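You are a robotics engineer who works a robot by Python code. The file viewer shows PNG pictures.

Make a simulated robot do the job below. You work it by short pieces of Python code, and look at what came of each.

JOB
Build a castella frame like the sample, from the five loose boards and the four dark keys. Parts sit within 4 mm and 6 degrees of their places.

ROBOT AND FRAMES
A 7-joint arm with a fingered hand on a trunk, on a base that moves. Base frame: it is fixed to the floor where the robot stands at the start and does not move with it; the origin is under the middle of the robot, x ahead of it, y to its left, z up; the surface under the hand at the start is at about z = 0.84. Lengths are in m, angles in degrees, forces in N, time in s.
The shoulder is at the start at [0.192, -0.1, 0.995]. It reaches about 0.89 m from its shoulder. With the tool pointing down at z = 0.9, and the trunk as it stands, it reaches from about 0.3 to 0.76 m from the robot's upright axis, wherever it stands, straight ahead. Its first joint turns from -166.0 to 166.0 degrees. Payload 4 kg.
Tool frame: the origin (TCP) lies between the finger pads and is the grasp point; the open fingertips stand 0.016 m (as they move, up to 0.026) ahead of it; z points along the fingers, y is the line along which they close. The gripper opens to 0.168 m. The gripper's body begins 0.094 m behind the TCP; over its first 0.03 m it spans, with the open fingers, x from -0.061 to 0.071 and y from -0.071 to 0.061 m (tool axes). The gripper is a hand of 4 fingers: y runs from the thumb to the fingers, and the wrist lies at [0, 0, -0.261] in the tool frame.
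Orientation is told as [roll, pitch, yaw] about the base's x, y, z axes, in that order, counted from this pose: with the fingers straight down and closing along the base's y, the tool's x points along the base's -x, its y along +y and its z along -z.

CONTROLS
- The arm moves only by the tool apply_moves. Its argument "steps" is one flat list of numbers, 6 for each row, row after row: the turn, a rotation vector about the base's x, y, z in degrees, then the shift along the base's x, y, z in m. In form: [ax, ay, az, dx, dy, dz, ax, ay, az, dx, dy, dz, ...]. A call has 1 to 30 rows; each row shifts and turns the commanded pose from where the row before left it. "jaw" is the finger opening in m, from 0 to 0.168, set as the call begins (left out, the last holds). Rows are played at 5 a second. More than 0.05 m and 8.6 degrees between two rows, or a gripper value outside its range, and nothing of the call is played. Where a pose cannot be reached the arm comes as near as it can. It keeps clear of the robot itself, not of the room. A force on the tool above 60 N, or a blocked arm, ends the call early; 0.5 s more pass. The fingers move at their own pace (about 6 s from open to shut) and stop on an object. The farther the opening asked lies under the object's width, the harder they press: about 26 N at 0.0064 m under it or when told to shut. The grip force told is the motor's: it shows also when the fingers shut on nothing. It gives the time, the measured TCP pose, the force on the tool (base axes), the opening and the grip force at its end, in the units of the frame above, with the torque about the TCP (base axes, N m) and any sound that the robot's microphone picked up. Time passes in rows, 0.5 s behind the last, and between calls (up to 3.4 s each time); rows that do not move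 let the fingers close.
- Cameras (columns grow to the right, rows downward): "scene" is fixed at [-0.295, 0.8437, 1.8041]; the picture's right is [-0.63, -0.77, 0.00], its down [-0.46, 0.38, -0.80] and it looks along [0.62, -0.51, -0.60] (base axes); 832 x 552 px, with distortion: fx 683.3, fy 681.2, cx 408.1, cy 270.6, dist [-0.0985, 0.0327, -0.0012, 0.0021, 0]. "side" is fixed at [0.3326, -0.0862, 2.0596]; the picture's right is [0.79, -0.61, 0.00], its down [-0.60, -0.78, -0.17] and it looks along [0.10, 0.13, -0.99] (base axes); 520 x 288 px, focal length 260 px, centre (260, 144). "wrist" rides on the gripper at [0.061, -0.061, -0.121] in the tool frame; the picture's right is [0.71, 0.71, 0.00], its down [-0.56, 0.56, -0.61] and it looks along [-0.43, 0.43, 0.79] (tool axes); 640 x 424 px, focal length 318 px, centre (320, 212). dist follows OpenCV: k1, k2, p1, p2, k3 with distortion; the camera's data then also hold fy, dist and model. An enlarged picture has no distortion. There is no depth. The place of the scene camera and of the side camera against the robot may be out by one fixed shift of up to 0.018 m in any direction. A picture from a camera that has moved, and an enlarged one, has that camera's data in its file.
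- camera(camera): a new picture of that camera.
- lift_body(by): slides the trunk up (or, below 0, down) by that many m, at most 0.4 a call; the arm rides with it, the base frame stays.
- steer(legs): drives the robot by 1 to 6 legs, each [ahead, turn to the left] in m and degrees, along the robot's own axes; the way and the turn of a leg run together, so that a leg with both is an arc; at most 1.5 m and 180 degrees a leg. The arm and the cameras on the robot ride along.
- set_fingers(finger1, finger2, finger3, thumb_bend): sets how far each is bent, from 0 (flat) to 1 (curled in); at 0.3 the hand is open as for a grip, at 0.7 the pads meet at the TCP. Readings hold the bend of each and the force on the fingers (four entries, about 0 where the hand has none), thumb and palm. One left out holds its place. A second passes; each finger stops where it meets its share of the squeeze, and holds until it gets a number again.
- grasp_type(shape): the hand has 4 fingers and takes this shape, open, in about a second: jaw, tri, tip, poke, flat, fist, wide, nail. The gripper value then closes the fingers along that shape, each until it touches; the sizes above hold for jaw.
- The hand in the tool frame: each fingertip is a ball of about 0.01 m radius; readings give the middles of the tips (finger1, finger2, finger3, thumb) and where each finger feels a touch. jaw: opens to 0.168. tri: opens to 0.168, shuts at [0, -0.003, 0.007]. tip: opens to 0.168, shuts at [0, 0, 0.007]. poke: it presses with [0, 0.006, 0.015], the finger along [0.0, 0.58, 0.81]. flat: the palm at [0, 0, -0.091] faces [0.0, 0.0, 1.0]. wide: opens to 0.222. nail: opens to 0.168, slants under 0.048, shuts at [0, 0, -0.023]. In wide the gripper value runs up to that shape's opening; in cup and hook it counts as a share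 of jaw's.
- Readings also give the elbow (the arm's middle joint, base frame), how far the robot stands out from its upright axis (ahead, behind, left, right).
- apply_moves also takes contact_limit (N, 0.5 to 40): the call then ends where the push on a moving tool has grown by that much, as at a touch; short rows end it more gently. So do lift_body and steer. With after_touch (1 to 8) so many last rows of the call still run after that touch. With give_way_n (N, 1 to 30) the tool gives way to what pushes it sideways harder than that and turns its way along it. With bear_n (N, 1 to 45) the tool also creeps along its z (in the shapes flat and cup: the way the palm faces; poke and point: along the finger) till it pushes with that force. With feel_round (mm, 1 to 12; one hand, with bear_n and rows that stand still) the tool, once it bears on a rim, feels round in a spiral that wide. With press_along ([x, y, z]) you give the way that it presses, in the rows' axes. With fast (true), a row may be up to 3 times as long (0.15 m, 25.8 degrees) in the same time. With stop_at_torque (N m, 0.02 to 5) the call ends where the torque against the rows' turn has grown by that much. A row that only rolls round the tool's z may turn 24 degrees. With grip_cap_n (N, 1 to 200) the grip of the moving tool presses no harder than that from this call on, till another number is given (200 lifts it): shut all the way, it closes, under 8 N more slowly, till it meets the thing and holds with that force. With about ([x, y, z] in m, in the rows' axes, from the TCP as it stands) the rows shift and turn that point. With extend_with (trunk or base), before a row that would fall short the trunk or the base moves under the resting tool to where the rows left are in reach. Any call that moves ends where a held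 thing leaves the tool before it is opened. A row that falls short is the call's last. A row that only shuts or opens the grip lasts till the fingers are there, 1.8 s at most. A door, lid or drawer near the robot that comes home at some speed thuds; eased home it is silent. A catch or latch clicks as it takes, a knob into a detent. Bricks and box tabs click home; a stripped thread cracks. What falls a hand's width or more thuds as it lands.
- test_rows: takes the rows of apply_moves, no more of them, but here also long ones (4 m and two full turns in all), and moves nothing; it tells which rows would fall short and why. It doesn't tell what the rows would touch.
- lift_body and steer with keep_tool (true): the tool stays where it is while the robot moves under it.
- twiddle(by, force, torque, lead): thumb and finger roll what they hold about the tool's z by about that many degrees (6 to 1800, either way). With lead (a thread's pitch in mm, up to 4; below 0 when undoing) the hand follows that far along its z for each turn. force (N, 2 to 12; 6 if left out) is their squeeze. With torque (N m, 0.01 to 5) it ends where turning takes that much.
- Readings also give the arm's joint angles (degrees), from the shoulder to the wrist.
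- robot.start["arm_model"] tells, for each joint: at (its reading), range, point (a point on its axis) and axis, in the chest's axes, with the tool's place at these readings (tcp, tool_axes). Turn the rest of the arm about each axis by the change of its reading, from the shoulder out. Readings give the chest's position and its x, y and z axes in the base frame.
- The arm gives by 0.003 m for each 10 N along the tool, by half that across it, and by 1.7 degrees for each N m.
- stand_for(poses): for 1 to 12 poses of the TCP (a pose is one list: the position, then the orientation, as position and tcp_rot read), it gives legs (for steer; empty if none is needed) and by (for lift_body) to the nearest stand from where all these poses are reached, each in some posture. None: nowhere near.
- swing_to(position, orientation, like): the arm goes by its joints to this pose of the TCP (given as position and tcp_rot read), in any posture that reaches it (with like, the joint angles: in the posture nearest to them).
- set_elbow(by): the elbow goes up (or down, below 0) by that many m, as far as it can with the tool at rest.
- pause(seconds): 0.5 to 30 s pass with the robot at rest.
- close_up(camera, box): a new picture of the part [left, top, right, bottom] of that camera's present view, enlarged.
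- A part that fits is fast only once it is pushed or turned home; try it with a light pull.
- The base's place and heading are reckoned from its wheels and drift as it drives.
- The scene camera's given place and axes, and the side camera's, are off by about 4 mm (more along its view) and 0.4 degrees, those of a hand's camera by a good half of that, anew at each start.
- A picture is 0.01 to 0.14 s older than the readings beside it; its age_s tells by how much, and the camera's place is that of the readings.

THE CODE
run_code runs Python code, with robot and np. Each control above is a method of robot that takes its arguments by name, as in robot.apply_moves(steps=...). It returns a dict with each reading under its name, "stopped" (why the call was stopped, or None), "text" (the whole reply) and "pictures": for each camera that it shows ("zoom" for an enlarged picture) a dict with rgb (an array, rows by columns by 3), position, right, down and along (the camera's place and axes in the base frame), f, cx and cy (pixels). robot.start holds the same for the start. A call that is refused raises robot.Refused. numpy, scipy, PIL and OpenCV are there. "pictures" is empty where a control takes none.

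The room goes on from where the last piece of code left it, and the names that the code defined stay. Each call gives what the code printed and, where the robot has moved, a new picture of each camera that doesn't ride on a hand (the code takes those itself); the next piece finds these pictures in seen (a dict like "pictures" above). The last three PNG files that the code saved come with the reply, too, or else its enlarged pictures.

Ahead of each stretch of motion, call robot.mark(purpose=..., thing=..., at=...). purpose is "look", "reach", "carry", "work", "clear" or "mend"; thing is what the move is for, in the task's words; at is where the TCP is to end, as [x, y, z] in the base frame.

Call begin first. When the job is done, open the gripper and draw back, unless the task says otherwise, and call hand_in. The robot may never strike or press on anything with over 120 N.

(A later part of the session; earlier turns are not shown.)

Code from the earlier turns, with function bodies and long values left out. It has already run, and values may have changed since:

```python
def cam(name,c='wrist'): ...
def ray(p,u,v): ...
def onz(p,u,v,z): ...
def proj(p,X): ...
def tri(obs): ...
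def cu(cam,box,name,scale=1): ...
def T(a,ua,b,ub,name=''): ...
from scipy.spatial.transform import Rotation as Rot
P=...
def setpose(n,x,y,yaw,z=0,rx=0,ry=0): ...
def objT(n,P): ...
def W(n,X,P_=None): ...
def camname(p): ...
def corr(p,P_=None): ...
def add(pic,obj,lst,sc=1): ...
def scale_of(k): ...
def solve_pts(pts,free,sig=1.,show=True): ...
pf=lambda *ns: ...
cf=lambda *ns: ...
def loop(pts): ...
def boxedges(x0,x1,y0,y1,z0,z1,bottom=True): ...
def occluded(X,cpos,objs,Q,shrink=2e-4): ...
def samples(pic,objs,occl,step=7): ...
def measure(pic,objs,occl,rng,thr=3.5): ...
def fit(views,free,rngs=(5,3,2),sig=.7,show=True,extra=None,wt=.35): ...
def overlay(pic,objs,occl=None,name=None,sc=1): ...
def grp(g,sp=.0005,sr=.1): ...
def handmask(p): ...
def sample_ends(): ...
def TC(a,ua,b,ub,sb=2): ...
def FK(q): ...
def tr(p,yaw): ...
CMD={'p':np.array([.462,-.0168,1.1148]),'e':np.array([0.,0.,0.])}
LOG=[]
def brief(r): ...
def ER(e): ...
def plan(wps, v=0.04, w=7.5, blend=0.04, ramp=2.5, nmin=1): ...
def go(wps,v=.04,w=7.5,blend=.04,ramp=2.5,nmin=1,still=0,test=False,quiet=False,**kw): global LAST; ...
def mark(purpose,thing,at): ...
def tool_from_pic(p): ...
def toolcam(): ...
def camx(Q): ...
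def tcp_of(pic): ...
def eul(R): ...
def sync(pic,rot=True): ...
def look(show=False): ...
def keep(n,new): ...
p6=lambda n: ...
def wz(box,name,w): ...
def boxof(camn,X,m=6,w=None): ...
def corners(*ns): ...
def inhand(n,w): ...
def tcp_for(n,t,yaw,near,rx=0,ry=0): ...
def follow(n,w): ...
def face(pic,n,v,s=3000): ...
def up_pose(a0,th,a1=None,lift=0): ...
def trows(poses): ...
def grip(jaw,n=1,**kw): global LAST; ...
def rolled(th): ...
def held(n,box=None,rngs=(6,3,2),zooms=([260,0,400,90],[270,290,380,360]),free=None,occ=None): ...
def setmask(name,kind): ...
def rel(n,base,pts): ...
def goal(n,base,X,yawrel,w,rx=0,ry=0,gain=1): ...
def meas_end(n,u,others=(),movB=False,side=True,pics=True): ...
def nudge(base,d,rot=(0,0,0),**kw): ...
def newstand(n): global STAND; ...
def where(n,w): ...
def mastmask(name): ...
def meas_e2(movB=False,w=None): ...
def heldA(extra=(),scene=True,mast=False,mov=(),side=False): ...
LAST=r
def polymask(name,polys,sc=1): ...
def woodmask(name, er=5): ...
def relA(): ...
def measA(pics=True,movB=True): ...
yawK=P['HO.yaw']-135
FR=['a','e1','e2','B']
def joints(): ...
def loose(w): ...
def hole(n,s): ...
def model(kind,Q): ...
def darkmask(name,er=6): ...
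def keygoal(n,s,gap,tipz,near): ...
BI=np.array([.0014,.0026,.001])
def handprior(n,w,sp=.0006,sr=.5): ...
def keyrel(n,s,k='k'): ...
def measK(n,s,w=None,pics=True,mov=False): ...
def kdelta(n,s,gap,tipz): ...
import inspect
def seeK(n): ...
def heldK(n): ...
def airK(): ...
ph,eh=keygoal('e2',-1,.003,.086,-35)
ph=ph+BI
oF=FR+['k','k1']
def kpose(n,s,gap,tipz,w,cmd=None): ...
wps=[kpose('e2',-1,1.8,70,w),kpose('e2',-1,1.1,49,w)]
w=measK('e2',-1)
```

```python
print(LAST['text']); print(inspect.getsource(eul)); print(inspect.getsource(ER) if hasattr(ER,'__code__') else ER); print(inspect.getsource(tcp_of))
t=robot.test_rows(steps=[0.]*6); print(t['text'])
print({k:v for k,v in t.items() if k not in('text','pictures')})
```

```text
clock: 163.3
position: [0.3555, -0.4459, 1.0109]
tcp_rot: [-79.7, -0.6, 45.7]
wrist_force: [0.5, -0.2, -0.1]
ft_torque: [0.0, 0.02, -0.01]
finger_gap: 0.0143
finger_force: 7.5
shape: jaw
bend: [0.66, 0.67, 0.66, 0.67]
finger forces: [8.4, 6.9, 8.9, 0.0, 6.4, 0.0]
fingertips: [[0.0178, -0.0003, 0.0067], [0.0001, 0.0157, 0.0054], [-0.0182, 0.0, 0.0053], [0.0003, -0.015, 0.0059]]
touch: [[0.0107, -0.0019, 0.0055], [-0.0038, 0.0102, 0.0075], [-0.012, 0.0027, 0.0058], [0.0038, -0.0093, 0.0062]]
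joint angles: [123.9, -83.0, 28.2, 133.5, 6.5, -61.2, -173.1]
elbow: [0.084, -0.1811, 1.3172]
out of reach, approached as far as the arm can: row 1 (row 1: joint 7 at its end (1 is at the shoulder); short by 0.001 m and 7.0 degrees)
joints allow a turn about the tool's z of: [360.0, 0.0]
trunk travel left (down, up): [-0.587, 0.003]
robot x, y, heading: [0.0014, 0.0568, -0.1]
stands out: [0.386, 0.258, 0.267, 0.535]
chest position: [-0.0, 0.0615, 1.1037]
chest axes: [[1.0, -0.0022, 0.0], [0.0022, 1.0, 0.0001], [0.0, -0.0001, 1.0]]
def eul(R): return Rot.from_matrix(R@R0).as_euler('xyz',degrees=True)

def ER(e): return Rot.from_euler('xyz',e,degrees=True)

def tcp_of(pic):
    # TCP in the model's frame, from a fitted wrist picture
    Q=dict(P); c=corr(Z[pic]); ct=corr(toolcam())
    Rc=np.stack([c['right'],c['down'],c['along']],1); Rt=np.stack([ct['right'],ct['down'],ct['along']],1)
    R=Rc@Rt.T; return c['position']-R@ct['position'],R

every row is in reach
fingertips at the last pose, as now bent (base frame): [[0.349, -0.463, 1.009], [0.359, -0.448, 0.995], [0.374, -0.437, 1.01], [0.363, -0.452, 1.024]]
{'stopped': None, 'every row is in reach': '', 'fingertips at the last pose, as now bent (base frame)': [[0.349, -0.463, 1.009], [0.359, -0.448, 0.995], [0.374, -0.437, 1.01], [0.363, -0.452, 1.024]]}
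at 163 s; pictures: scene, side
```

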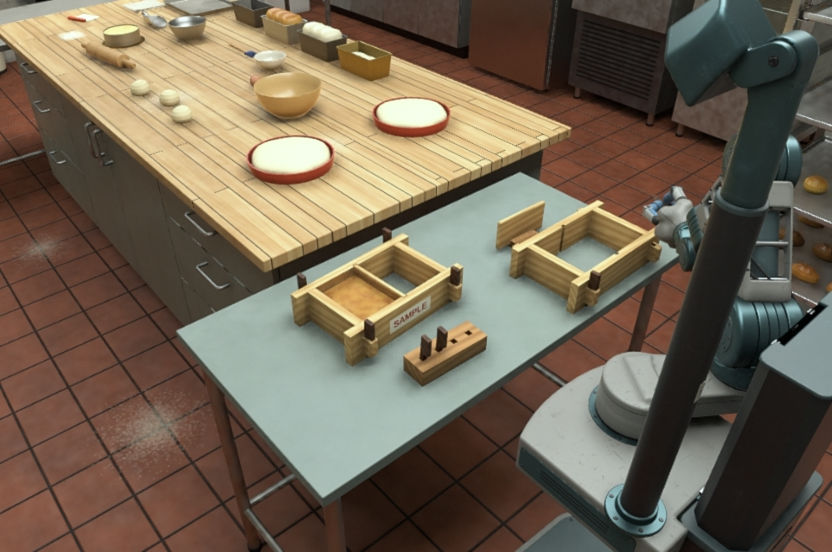

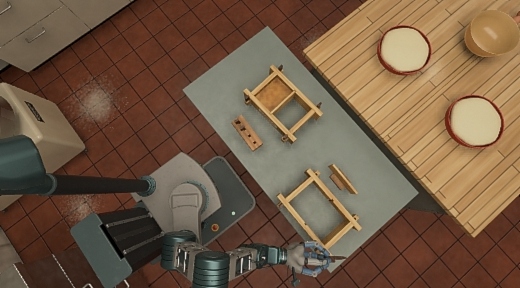

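```python
def go(wps,v=.04,w=7.5,blend=.04,ramp=2.5,nmin=1,still=0,test=False,quiet=False,maxturn=30,**kw):
    global LAST
    for p,e in wps:
        e=np.array(e if np.ndim(e) else [0,0,e],float)
        assert np.abs(e[:2]).max()<8,('tilt',e)
        assert abs(e[2]-CMD['e'][2])<=maxturn,('turn',e,CMD['e'])
        assert .3<p[0]<.7 and -.5<p[1]<.26 and .88<p[2]<1.12,('pos',p)
    rows,X=plan(wps,v,w,blend,ramp,nmin)
    if still: rows=np.vstack([rows,np.zeros((still,6))]); X=np.vstack([X]+[X[-1:]]*still)
    if test:
        print(len(rows),'rows:',robot.test_rows(steps=[float(x) for x in rows[:30].ravel()])['text'][:600]); return X
    for i in range(0,len(rows),30):
        r=robot.apply_moves(steps=[float(x) for x in rows[i:i+30].ravel()],**kw); LAST=r
        if r['stopped'] or 'out of reach' in r['text']:
            CMD['p']=np.array(r['position']); e=np.array(r['tcp_rot'],float); e[2]+=360*np.round((X[min(i+30,len(rows)),5]-e[2])/360); CMD['e']=e; break
        CMD['p'],CMD['e']=X[min(i+30,len(rows)),:3].copy(),X[min(i+30,len(rows)),3:].copy()
    LOG.append((CMD['p'].copy(),CMD['e'].copy(),{k:v for k,v in r.items() if k!='pictures'}))
    if not quiet: brief(r)
    return r
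def kpose(n,s,gap,tipz,w,cmd=None):
    p0,e0=cmd or (CMD['p'],CMD['e'])
    pg,eg=keygoal(n,s,gap/1000,tipz/1000,e0[2]); a,Rt=tcp_of(w)
    e=(ER(eg)*ER(eul(Rt)).inv()*ER(e0)).as_euler('xyz',degrees=True); e[2]+=360*np.round((e0[2]-e[2])/360)
    assert np.abs(e-e0).max()<4 and np.abs(pg-a)[:2].max()<.012,(e,e0,pg-a)
    return p0+pg-a,e
CMD['p']=np.array([0.3555,-0.4455,1.0100]); CMD['e']=np.array([-79.7,-0.6,45.7])
ph,eh=keygoal('e2',-1,.003,.090,-35); ph=ph+BI*.5; print(ph,eh)
X=go([(ph,eh)],w=7.5,ramp=3,test=True,maxturn=85); print(np.round(X,3))
```

```text
[ 0.3566 -0.4456  1.0215] [ -1.622    0.9963 -34.2167]
18 rows: every row is in reach
fingertips at the last pose, as now bent (base frame): [[0.343, -0.436, 1.015], [0.366, -0.433, 1.015], [0.373, -0.456, 1.015], [0.35, -0.458, 1.016]]
[[  0.356  -0.446   1.01  -79.7    -0.6    45.7  ]
 [  0.356  -0.446   1.01  -78.276  -0.571  44.243]
 [  0.356  -0.446   1.011 -75.197  -0.508  41.091]
 [  0.356  -0.446   1.011 -70.462  -0.411  36.244]
 [  0.356  -0.446   1.012 -65.495  -0.31   31.16 ]
 [  0.356  -0.446   1.013 -60.528  -0.208  26.077]
 [  0.356  -0.446   1.014 -55.561  -0.106  20.993]
 [  0.356  -0.446   1.014 -50.595  -0.005  15.909]
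 [  0.356  -0.446   1.015 -45.628   0.097  10.825]
 [  0.356  -0.446   1.016 -40.661   0.198   5.742]
 [  0.356  -0.446   1.016 -35.694   0.3     0.658]
 [  0.356  -0.446   1.017 -30.727   0.401  -4.426]
 [  0.356  -0.446   1.018 -25.761   0.503  -9.51 ]
 [  0.356  -0.446   1.019 -20.794   0.604 -14.593]
 [  0.356  -0.446   1.019 -15.827   0.706 -19.677]
 [  0.357  -0.446   1.02  -10.86    0.807 -24.761]
 [  0.357  -0.446   1.021  -6.125   0.904 -29.607]
 [  0.357  -0.446   1.021  -3.046   0.967 -32.759]
 [  0.357  -0.446   1.022  -1.622   0.996 -34.217]]
at 163 s; pictures: scene, side
```

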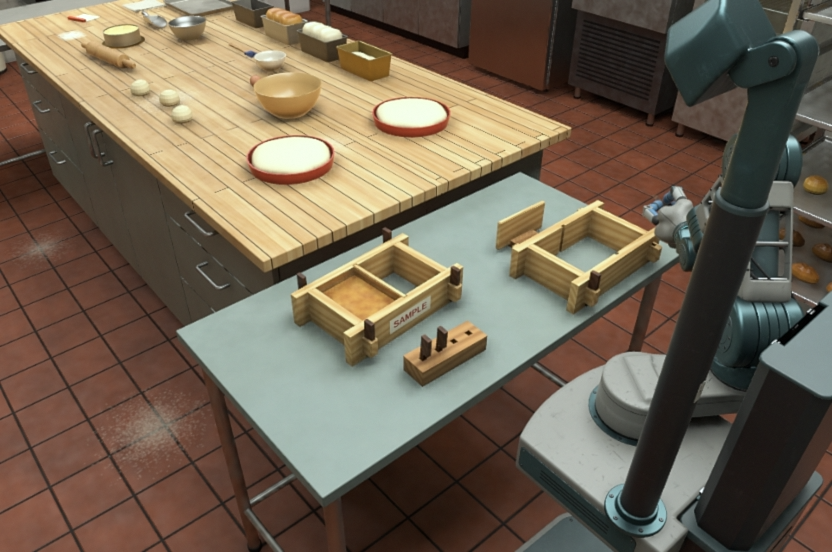

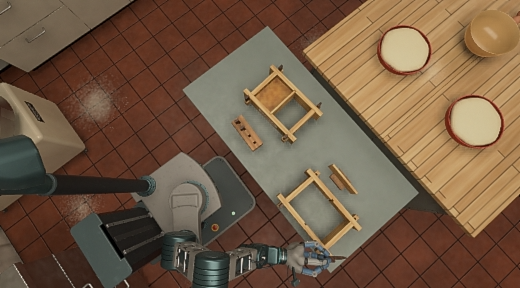

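```python
mark('mend','second dark key',ph)
mid=(CMD['p']*.4+ph*.6); mid[2]=1.030
r=go([(mid,CMD['e']*.4+eh*.6),(ph,eh)],w=7.,ramp=3,maxturn=85,contact_limit=10)
w=measK('e2',-1)
```

```text
Traceback (most recent call last):
  File "code97", line 3, in <module>
    r=go([(mid,CMD['e']*.4+eh*.6),(ph,eh)],w=7.,ramp=3,maxturn=85,contact_limit=10)
  File "code96", line 5, in go
    assert np.abs(e[:2]).max()<8,('tilt',e)
           ^^^^^^^^^^^^^^^^^^^^^
AssertionError: ('tilt', array([-32.8532,   0.3578,  -2.25  ]))
at 163 s; pictures: none, as the robot has not moved
```

```python
ph[2]=1.026
mark('mend','second dark key',ph)
r=go([(ph,eh)],w=7.,ramp=3,maxturn=85,contact_limit=10)
w=measK('e2',-1)
```

```text
t 167.7 stop None pos [0.3581, -0.4448, 1.0275] rot [-1.6, 1.1, -34.2] F [-0.1, 0.1, 0.1] T [0.0, 0.0, -0.02] gap 0.0143 grip 7.8
  cmd [ 0.3566 -0.4456  1.026 ] [ -1.622    0.9963 -34.2167] q [95.8, -51.7, 35.2, 63.7, 12.5, 81.7, -112.3] base [0.0014, 0.0568, -0.1] chest [-0.0004, 0.0594, 1.103]
  tips [[0.0178, -0.0003, 0.0067], [0.0009, 0.016, 0.0069], [-0.0182, 0.0, 0.0053], [0.0003, -0.015, 0.0059]] ff [8.6, 6.5, 8.7, 0.0, 6.2, 0.0]
   {'touch': [[0.0109, -0.0021, 0.0057], [-0.0042, 0.0096, 0.0069], [-0.0121, 0.0023, 0.0056], [0.0039, -0.0092, 0.0061]], "joints allow a turn about the tool's z of": [350.0, -60.0]}
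w62 tcp [ 0.357  -0.4461  1.0273] [ -1.6    1.13 -34.35] minus cmd [ 0.4 -0.5  1.3]
n 969 med px 0.16
g62.x=1.0(0.4), g62.y=0.5(0.4), g62.z=-0.9(0.4), g62.rx=-0.04(0.09), g62.ry=0.03(0.07), g62.rz=0.03(0.06)
tcp in k [ 1.6  0.  -2.8] tool rot in obj [ -1.78   1.34 143.31]
tcp-cmd [1.3 0.  0.3]
gap/side/z at tip, knee, head: [[0.4, -1.2, 95.0], [0.5, -1.2, 117.2], [0.6, -1.2, 147.7]] rot [ 0.03  0.24 -0.09]
at 168 s; pictures: scene, side, w62s.png, w62k_o.png, w62s_o.png
```

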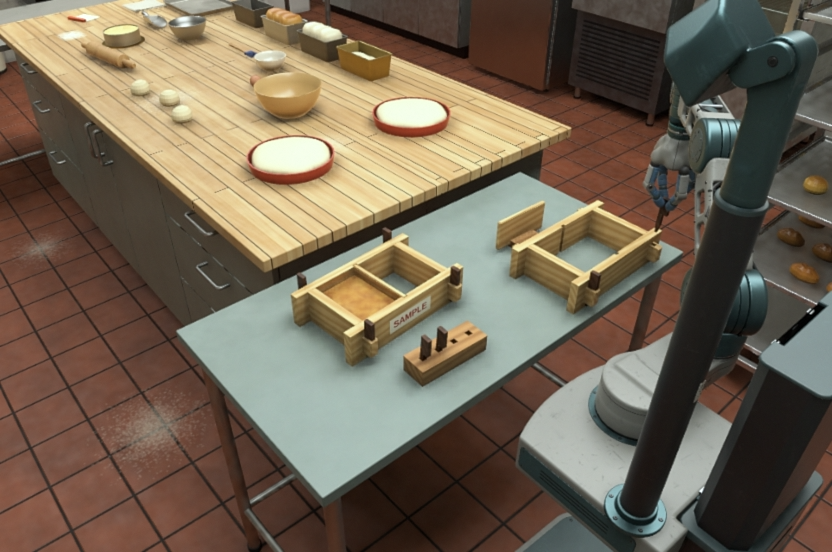

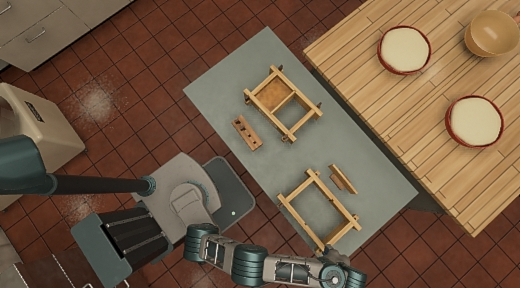

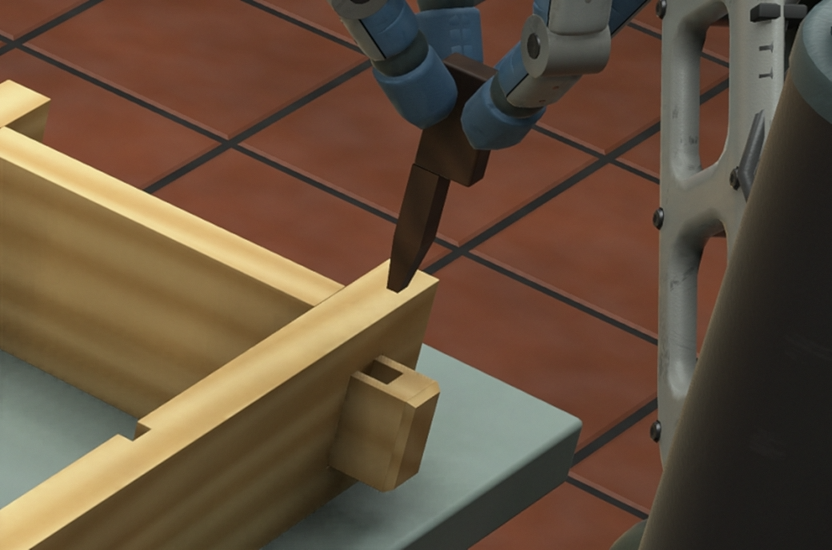

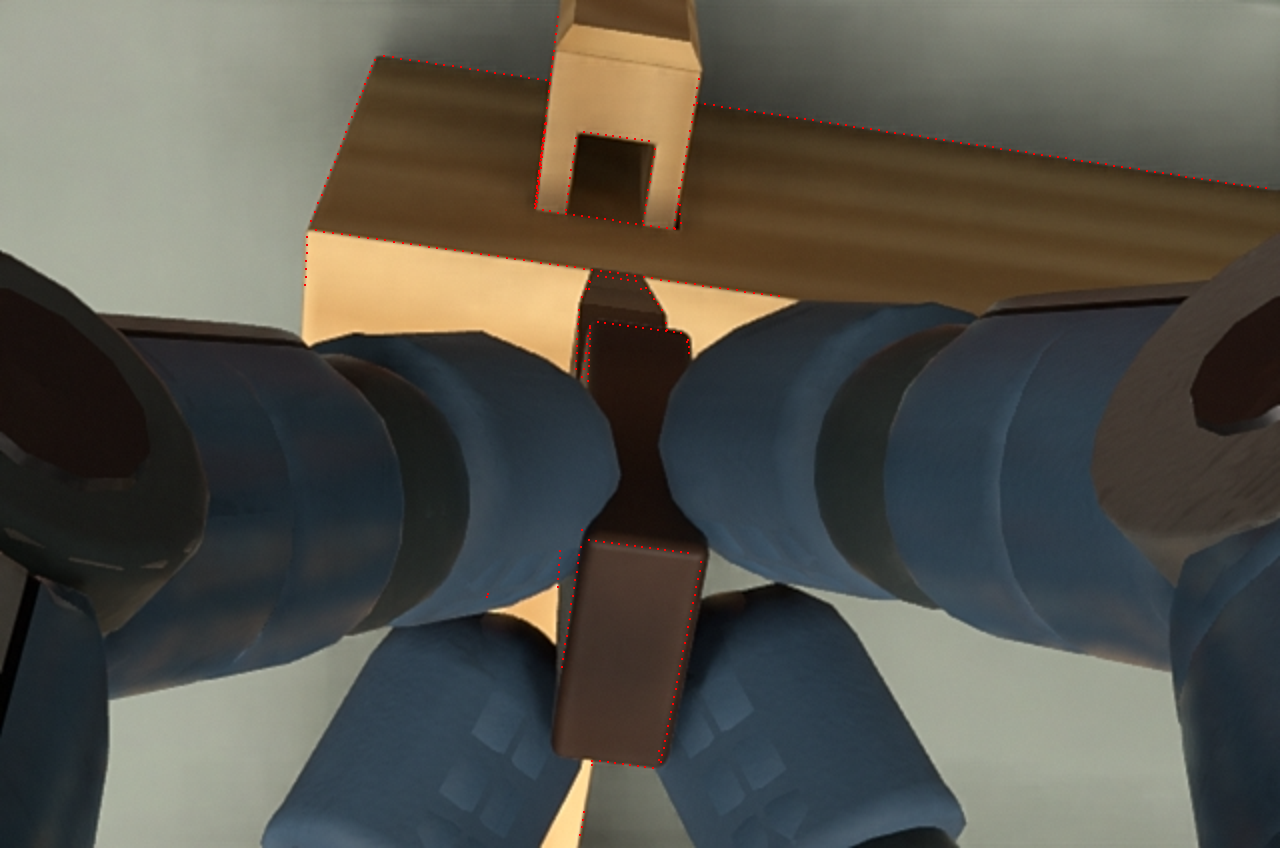

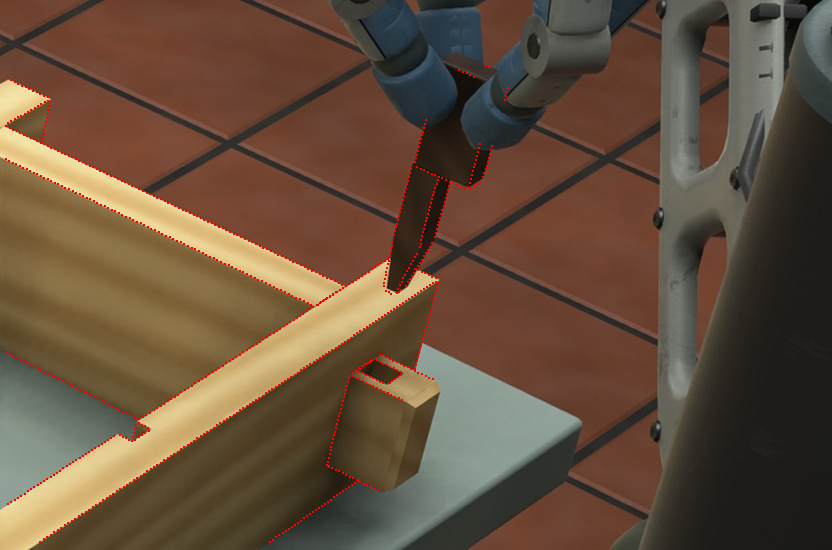

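```python
wps=[kpose('e2',-1,1.9,85,w),kpose('e2',-1,1.2,50,w)]
print(CMD,wps)
mark('carry','second dark key',keygoal('e2',-1,.0007,.0074,-35)[0])
r=go(wps,v=.005,ramp=1.5,blend=.006,contact_limit=4)
w=measK('e2',-1)
```

```text
{'p': array([ 0.3566, -0.4456,  1.026 ]), 'e': array([ -1.622 ,   0.9963, -34.2167])} [(array([ 0.3556, -0.4469,  1.016 ]), array([ -1.7463,   1.2088, -34.1335])), (array([ 0.3563, -0.4469,  0.981 ]), array([ -1.7463,   1.2088, -34.1335]))]
t 170.5 stop None pos [0.3575, -0.4467, 0.982] rot [-1.5, 1.0, -34.3] F [-1.1, 0.8, 0.3] T [0.04, 0.0, -0.01] gap 0.0148 grip 7.9
  cmd [ 0.3563 -0.4469  0.981 ] [ -1.7463   1.2088 -34.1335] q [98.7, -54.0, 37.9, 68.2, 6.3, 74.5, -106.7] base [0.0014, 0.0568, -0.1] chest [-0.0001, 0.0594, 1.103]
  tips [[0.0189, -0.0002, 0.0058], [0.0009, 0.016, 0.0069], [-0.0182, 0.0, 0.0053], [0.0003, -0.015, 0.0059]] ff [8.9, 6.6, 8.9, 0.0, 6.6, 0.1]
   {'touch': [[0.0107, -0.002, 0.006], [-0.0041, 0.0102, 0.0074], [-0.0124, 0.0032, 0.0052], [0.0037, -0.0091, 0.0061]], "joints allow a turn about the tool's z of": [280.0, -60.0]}
w63 tcp [ 0.3568 -0.4461  0.981 ] [ -1.54   1.05 -34.38] minus cmd [0.6 0.8 0. ]
n 827 med px 0.2
g63.x=-0.4(0.4), g63.y=-1.1(0.4), g63.z=0.1(0.4), g63.rx=-0.05(0.08), g63.ry=-0.04(0.08), g63.rz=0.05(0.06)
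tcp in k [ 1.4 -0.  -3. ] tool rot in obj [ -1.32   0.98 143.36]
tcp-cmd [ 0.3 -0.4  0.1]
gap/side/z at tip, knee, head: [[2.6, 0.8, 50.0], [2.5, 0.7, 72.2], [2.5, 0.6, 102.7]] rot [ 0.2  -0.15 -0.16]
at 170 s; pictures: scene, side, w63s.png, w63k_o.png, w63s_o.png
```

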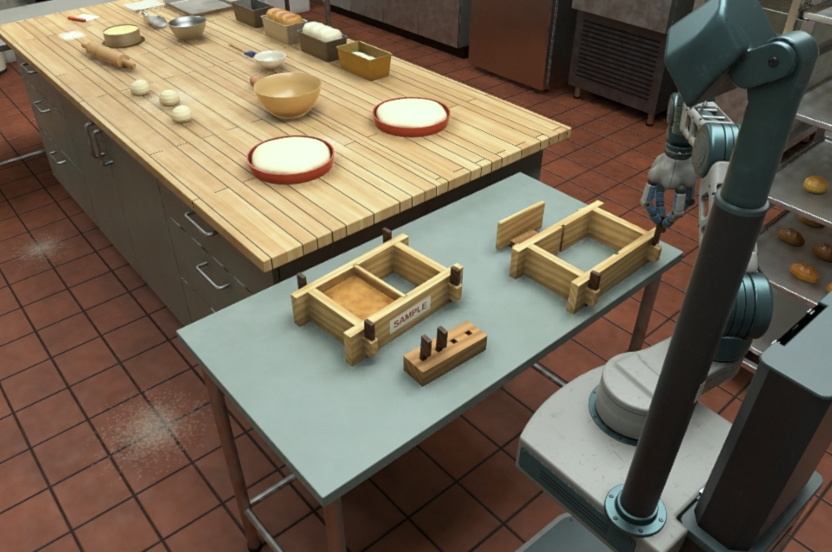

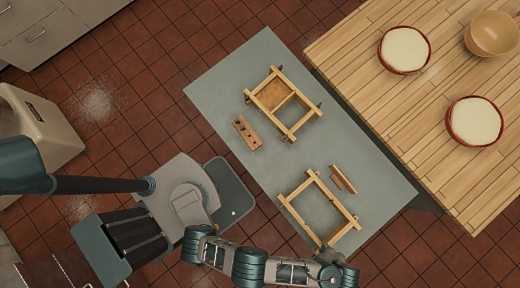

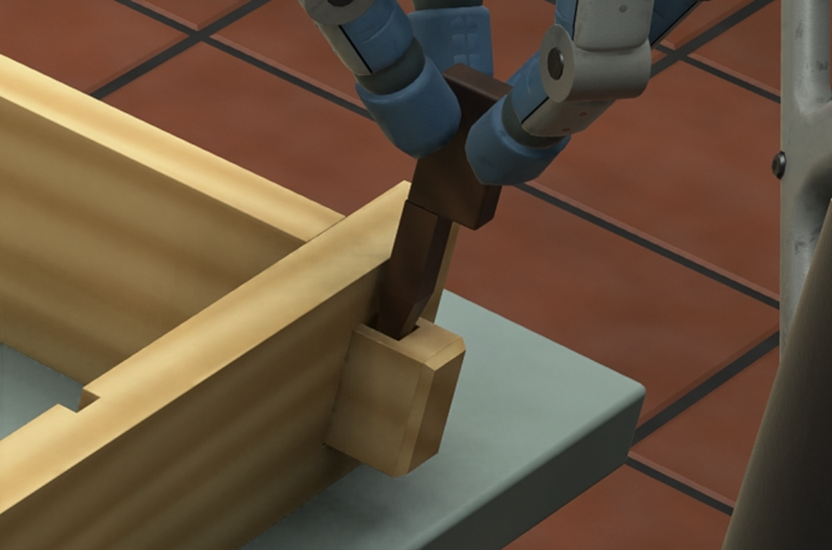

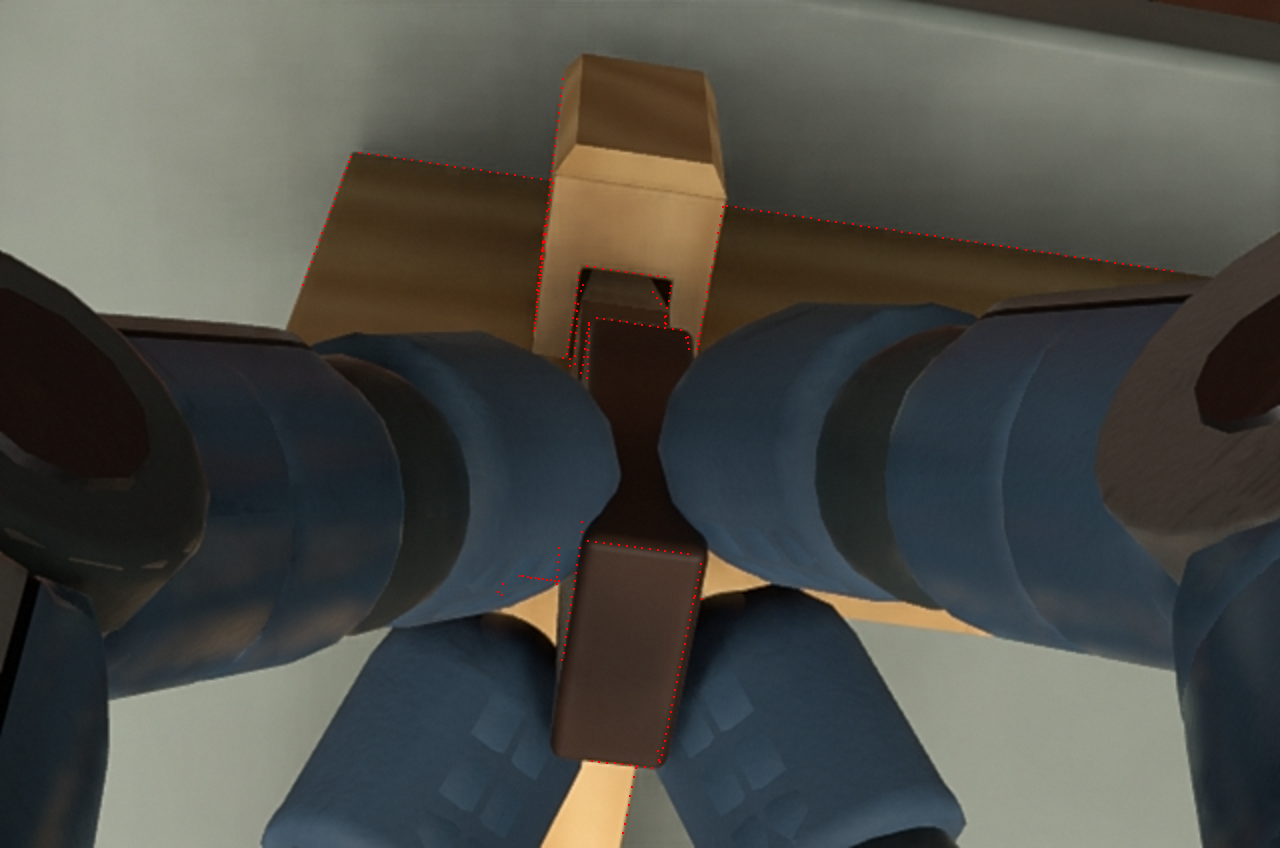

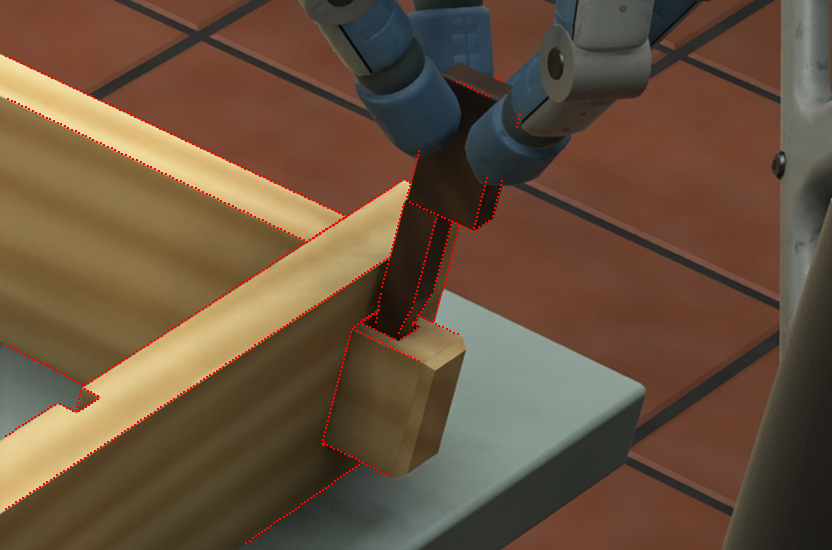

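```python
d1=kdelta('e2',-1,0.5,44.); d2=kdelta('e2',-1,0.6,5.8)
p0=CMD['p'].copy(); e0=CMD['e'].copy()
mark('work','second dark key',p0+d2)
r=go([(p0+d1,e0),(p0+d2,e0)],v=.004,ramp=1.5,blend=.003,contact_limit=6)
w=measK('e2',-1)
```

```text
gap/side/z at tip, knee, head: [[2.6, 0.8, 50.0], [2.5, 0.7, 72.2], [2.5, 0.6, 102.7]] rot [ 0.2  -0.15 -0.16]
gap/side/z at tip, knee, head: [[2.6, 0.8, 50.0], [2.5, 0.7, 72.2], [2.5, 0.6, 102.7]] rot [ 0.2  -0.15 -0.16]
t 173.6 stop None pos [0.3608, -0.4475, 0.9389] rot [-1.5, 1.0, -34.2] F [0.6, 0.6, 2.9] T [0.01, 0.03, 0.01] gap 0.0148 grip 7.8
  cmd [ 0.3582 -0.4461  0.9368] [ -1.7463   1.2088 -34.1335] q [101.2, -56.9, 42.2, 69.7, 4.6, 68.8, -104.5] base [0.0014, 0.0568, -0.1] chest [-0.0002, 0.0596, 1.1032]
  tips [[0.0189, -0.0002, 0.0058], [0.0009, 0.016, 0.0069], [-0.0182, 0.0, 0.0053], [0.0003, -0.015, 0.0059]] ff [9.4, 6.9, 9.2, 0.0, 6.9, 0.1]
   {'touch': [[0.0105, -0.0026, 0.006], [-0.0044, 0.0099, 0.0076], [-0.0118, 0.0022, 0.0073], [0.0032, -0.0083, 0.0059]], "joints allow a turn about the tool's z of": [280.0, -60.0]}
w64 tcp [ 0.3591 -0.4463  0.9387] [ -1.55   1.04 -34.32] minus cmd [ 0.9 -0.2  1.9]
n 551 med px 0.21
g64.x=-0.0(0.4), g64.y=-0.7(0.4), g64.z=-0.4(0.4), g64.rx=-0.07(0.09), g64.ry=-0.01(0.08), g64.rz=0.01(0.08)
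tcp in k [ 1.5 -0.1 -3.2] tool rot in obj [ -1.     0.76 143.42]
tcp-cmd [ 0.9 -1.   1.5]
gap/side/z at tip, knee, head: [[0.6, 0.9, 7.2], [0.4, 0.8, 29.4], [0.1, 0.6, 59.9]] rot [ 0.34 -0.55 -0.18]
at 174 s; pictures: scene, side, w64s.png, w64k_o.png, w64s_o.png
```

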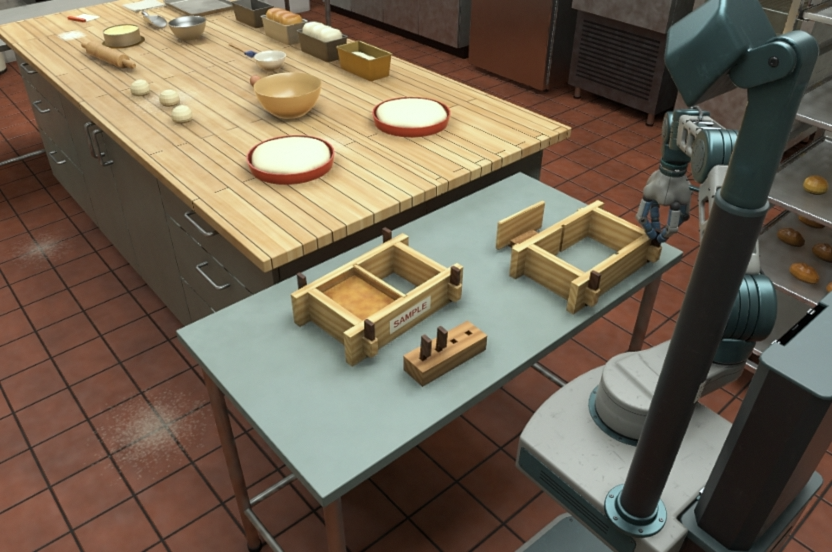

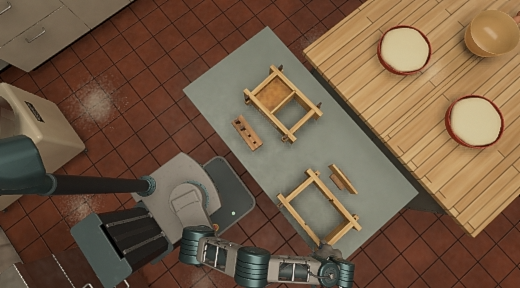

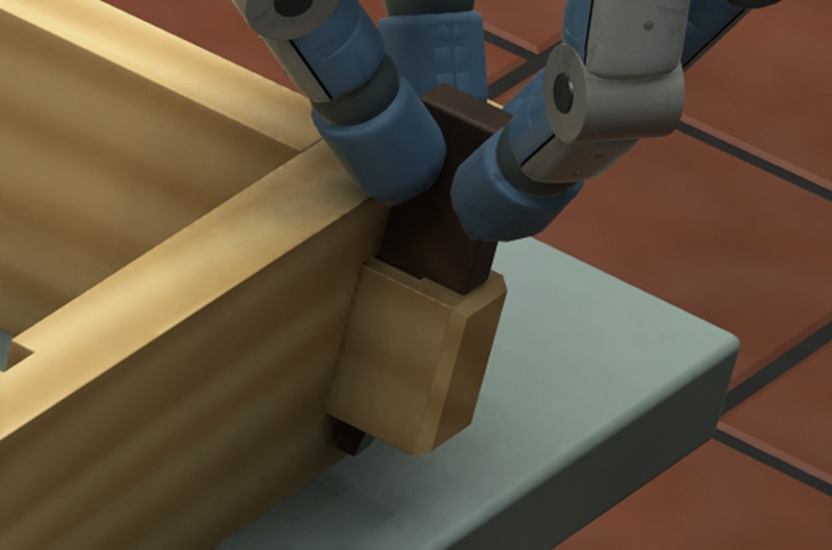

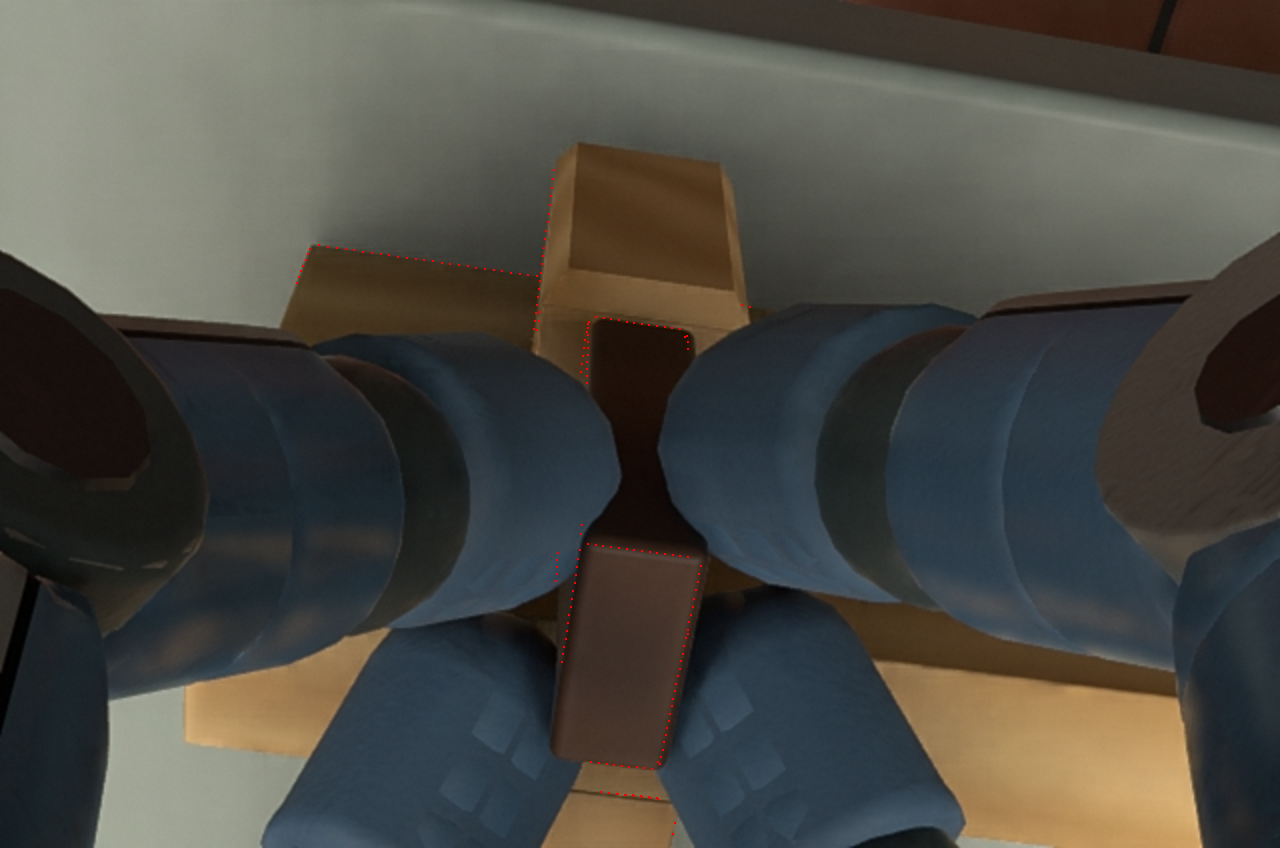

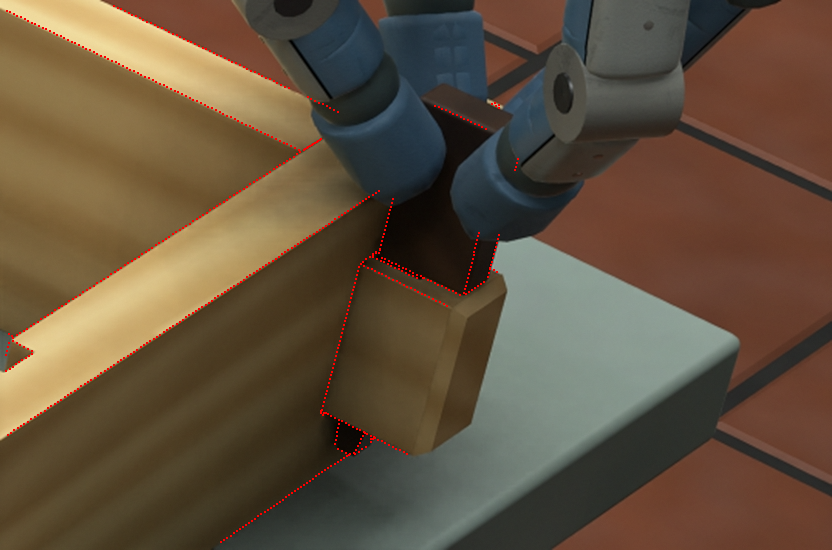

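```python
keep('k','k2'); P['k2.z']=.102
p0=CMD['p'].copy(); e0=CMD['e'].copy()
gK=W('K1',[0,0,-.003]); BI=np.array([-.0007,-.0005,-.0005])
hov=gK+[0,0,.03]+BI
wps=[(p0+[0,0,.085],e0),(hov+[0,0,.05],yawK),(hov,yawK)]
t=trows([(p,e if np.ndim(e) else np.array([0,0,e])) for p,e in wps]); print(t)
assert t.startswith('every row is in reach')
mark('clear','second dark key',p0+[0,0,.05])
go([(p0+[0,0,.0018],e0)],v=.002,ramp=0,still=1,jaw=.038)
mark('reach','third dark key',gK)
r=go(wps,v=.04,ramp=3.5,blend=.04)
KS=['K0','K1']; w,off=seeK('K1')
```

```text
every row is in reach
t 174.6 stop None pos [0.3605, -0.4474, 0.9388] rot [-1.7, 1.2, -34.2] F [-0.7, -0.4, -0.5] T [0.0, 0.0, 0.0] gap 0.0386 grip 0.1
  cmd [ 0.3582 -0.4461  0.9386] [ -1.7463   1.2088 -34.1335] q [100.9, -56.8, 42.2, 69.7, 5.3, 69.0, -105.0] base [0.0014, 0.0568, -0.1] chest [-0.0002, 0.0594, 1.1031]
  tips [[0.0291, 0.0006, 0.0064], [0.0, 0.0293, 0.0071], [-0.0301, 0.0005, 0.0057], [-0.0011, -0.0278, 0.0069]] ff [0.1, 0.3, 0.0, 0.0, 0.1, 0.0]
   {"joints allow a turn about the tool's z of": [280.0, -60.0]}
t 179.4 stop None pos [0.4213, 0.1804, 0.9675] rot [0.2, -0.1, -45.6] F [-0.2, -0.8, -0.1] T [-0.02, -0.02, 0.01] gap 0.0381 grip 0.0
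  cmd [0.4202 0.177  0.9661] [  0.       0.     -45.5921] q [75.7, -117.1, 27.1, 88.5, 0.1, 64.3, -3.3] base [0.0014, 0.0568, -0.1] chest [-0.0, 0.0596, 1.1027]
  tips [[0.0278, 0.0001, 0.007], [-0.0006, 0.0277, 0.0066], [-0.0283, -0.0001, 0.0058], [-0.0011, -0.0278, 0.0069]] ff [0.2, 0.0, 0.1, 0.0, 0.0, 0.1]
   {"joints allow a turn about the tool's z of": [180.0, -170.0]}
w65 tcp [0.4209 0.181  0.9673] [  0.19  -0.09 -45.66] minus cmd [0.7 3.9 1.2]
n 409 med px 0.1
g65.x=-0.1(0.3), g65.y=0.3(0.4), g65.z=-0.6(0.5), g65.rx=-0.01(0.10), g65.ry=0.00(0.08), g65.rz=0.00(0.08)
tcp in K1 [-1.1 -3.6 27.1] [ -1.41   1.66 134.92] tcp-cmd [0.6 4.2 0.6]
at 179 s; pictures: scene, side, w65k.png, w65k_o.png
```

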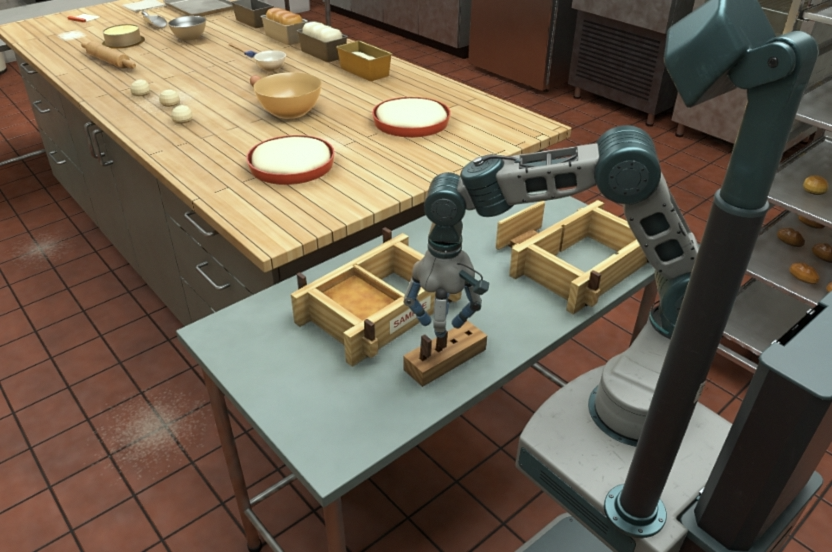

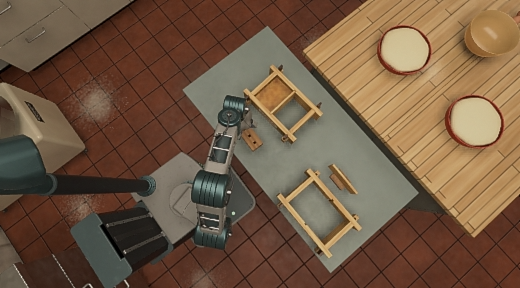

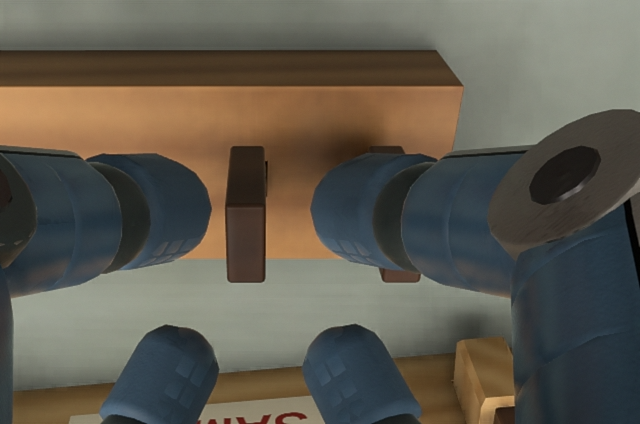

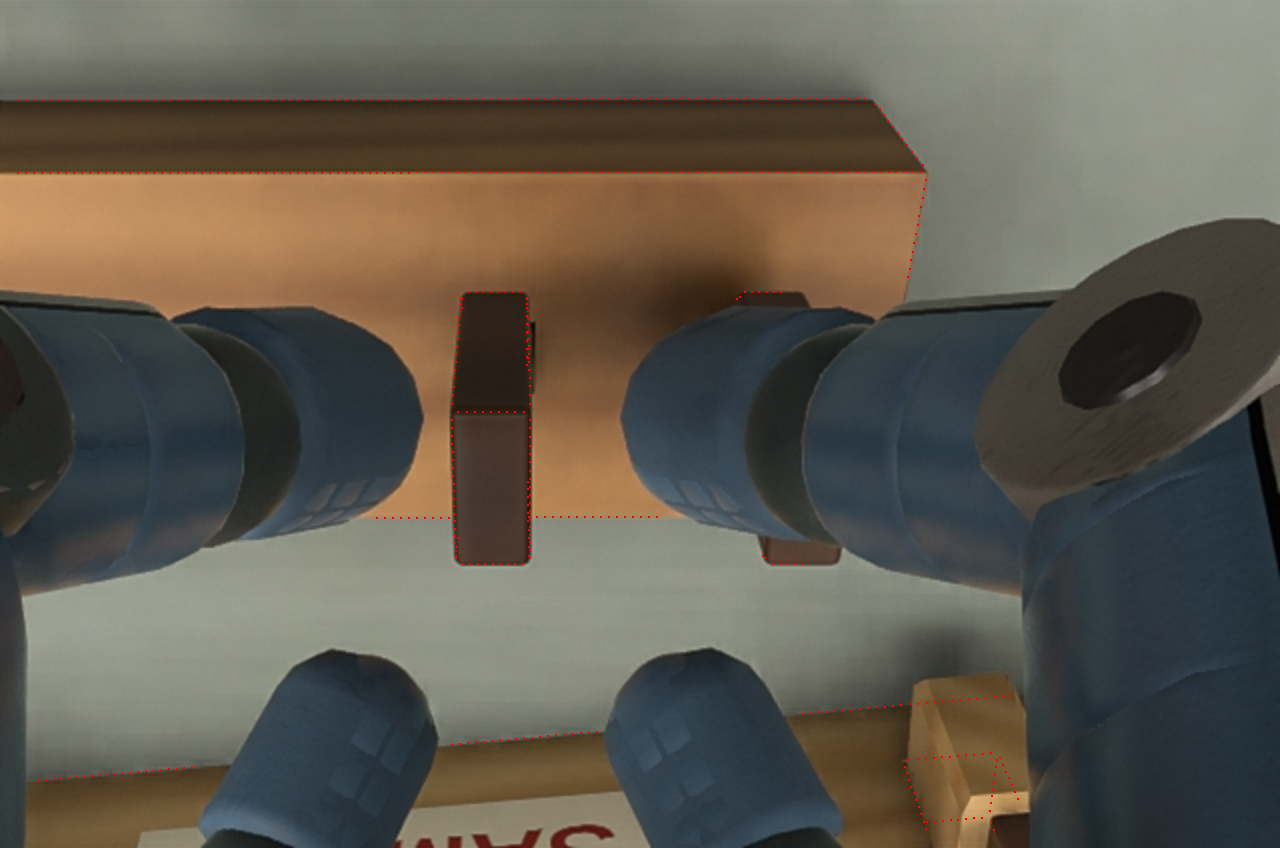

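```python
o_=np.array([.0006,.0036,.0005])
r=go([(gK-o_+[0,0,.016],yawK),(gK-o_,yawK)],v=.012,ramp=2,blend=.01)
w,off=seeK('K1')
```

```text
t 180.9 stop None pos [0.4205, 0.1747, 0.9385] rot [0.2, -0.1, -45.6] F [0.1, -0.4, -0.7] T [-0.01, -0.01, 0.02] gap 0.0381 grip 0.0
  cmd [0.4203 0.1739 0.9361] [  0.       0.     -45.5921] q [76.6, -117.3, 29.3, 91.3, 0.1, 59.2, -3.9] base [0.0014, 0.0568, -0.1] chest [-0.0001, 0.0596, 1.1027]
  tips [[0.0278, 0.0001, 0.007], [-0.0006, 0.0277, 0.0066], [-0.0283, -0.0001, 0.0058], [-0.0011, -0.0278, 0.0069]] ff [0.0, 0.1, 0.1, 0.0, 0.0, 0.1]
   {"joints allow a turn about the tool's z of": [180.0, -170.0]}
w66 tcp [0.4211 0.1753 0.9384] [  0.25  -0.05 -45.64] minus cmd [0.8 1.3 2.3]
n 487 med px 0.07
g66.x=-0.4(0.3), g66.y=1.5(0.3), g66.z=-1.4(0.3), g66.rx=-0.01(0.10), g66.ry=0.02(0.08), g66.rz=0.04(0.08)
tcp in K1 [ 0.2  0.8 -2.6] [ -1.37   1.7  134.98] tcp-cmd [0.4 2.8 0.9]
at 181 s; pictures: scene, side, w66k.png, w66k_o.png
```

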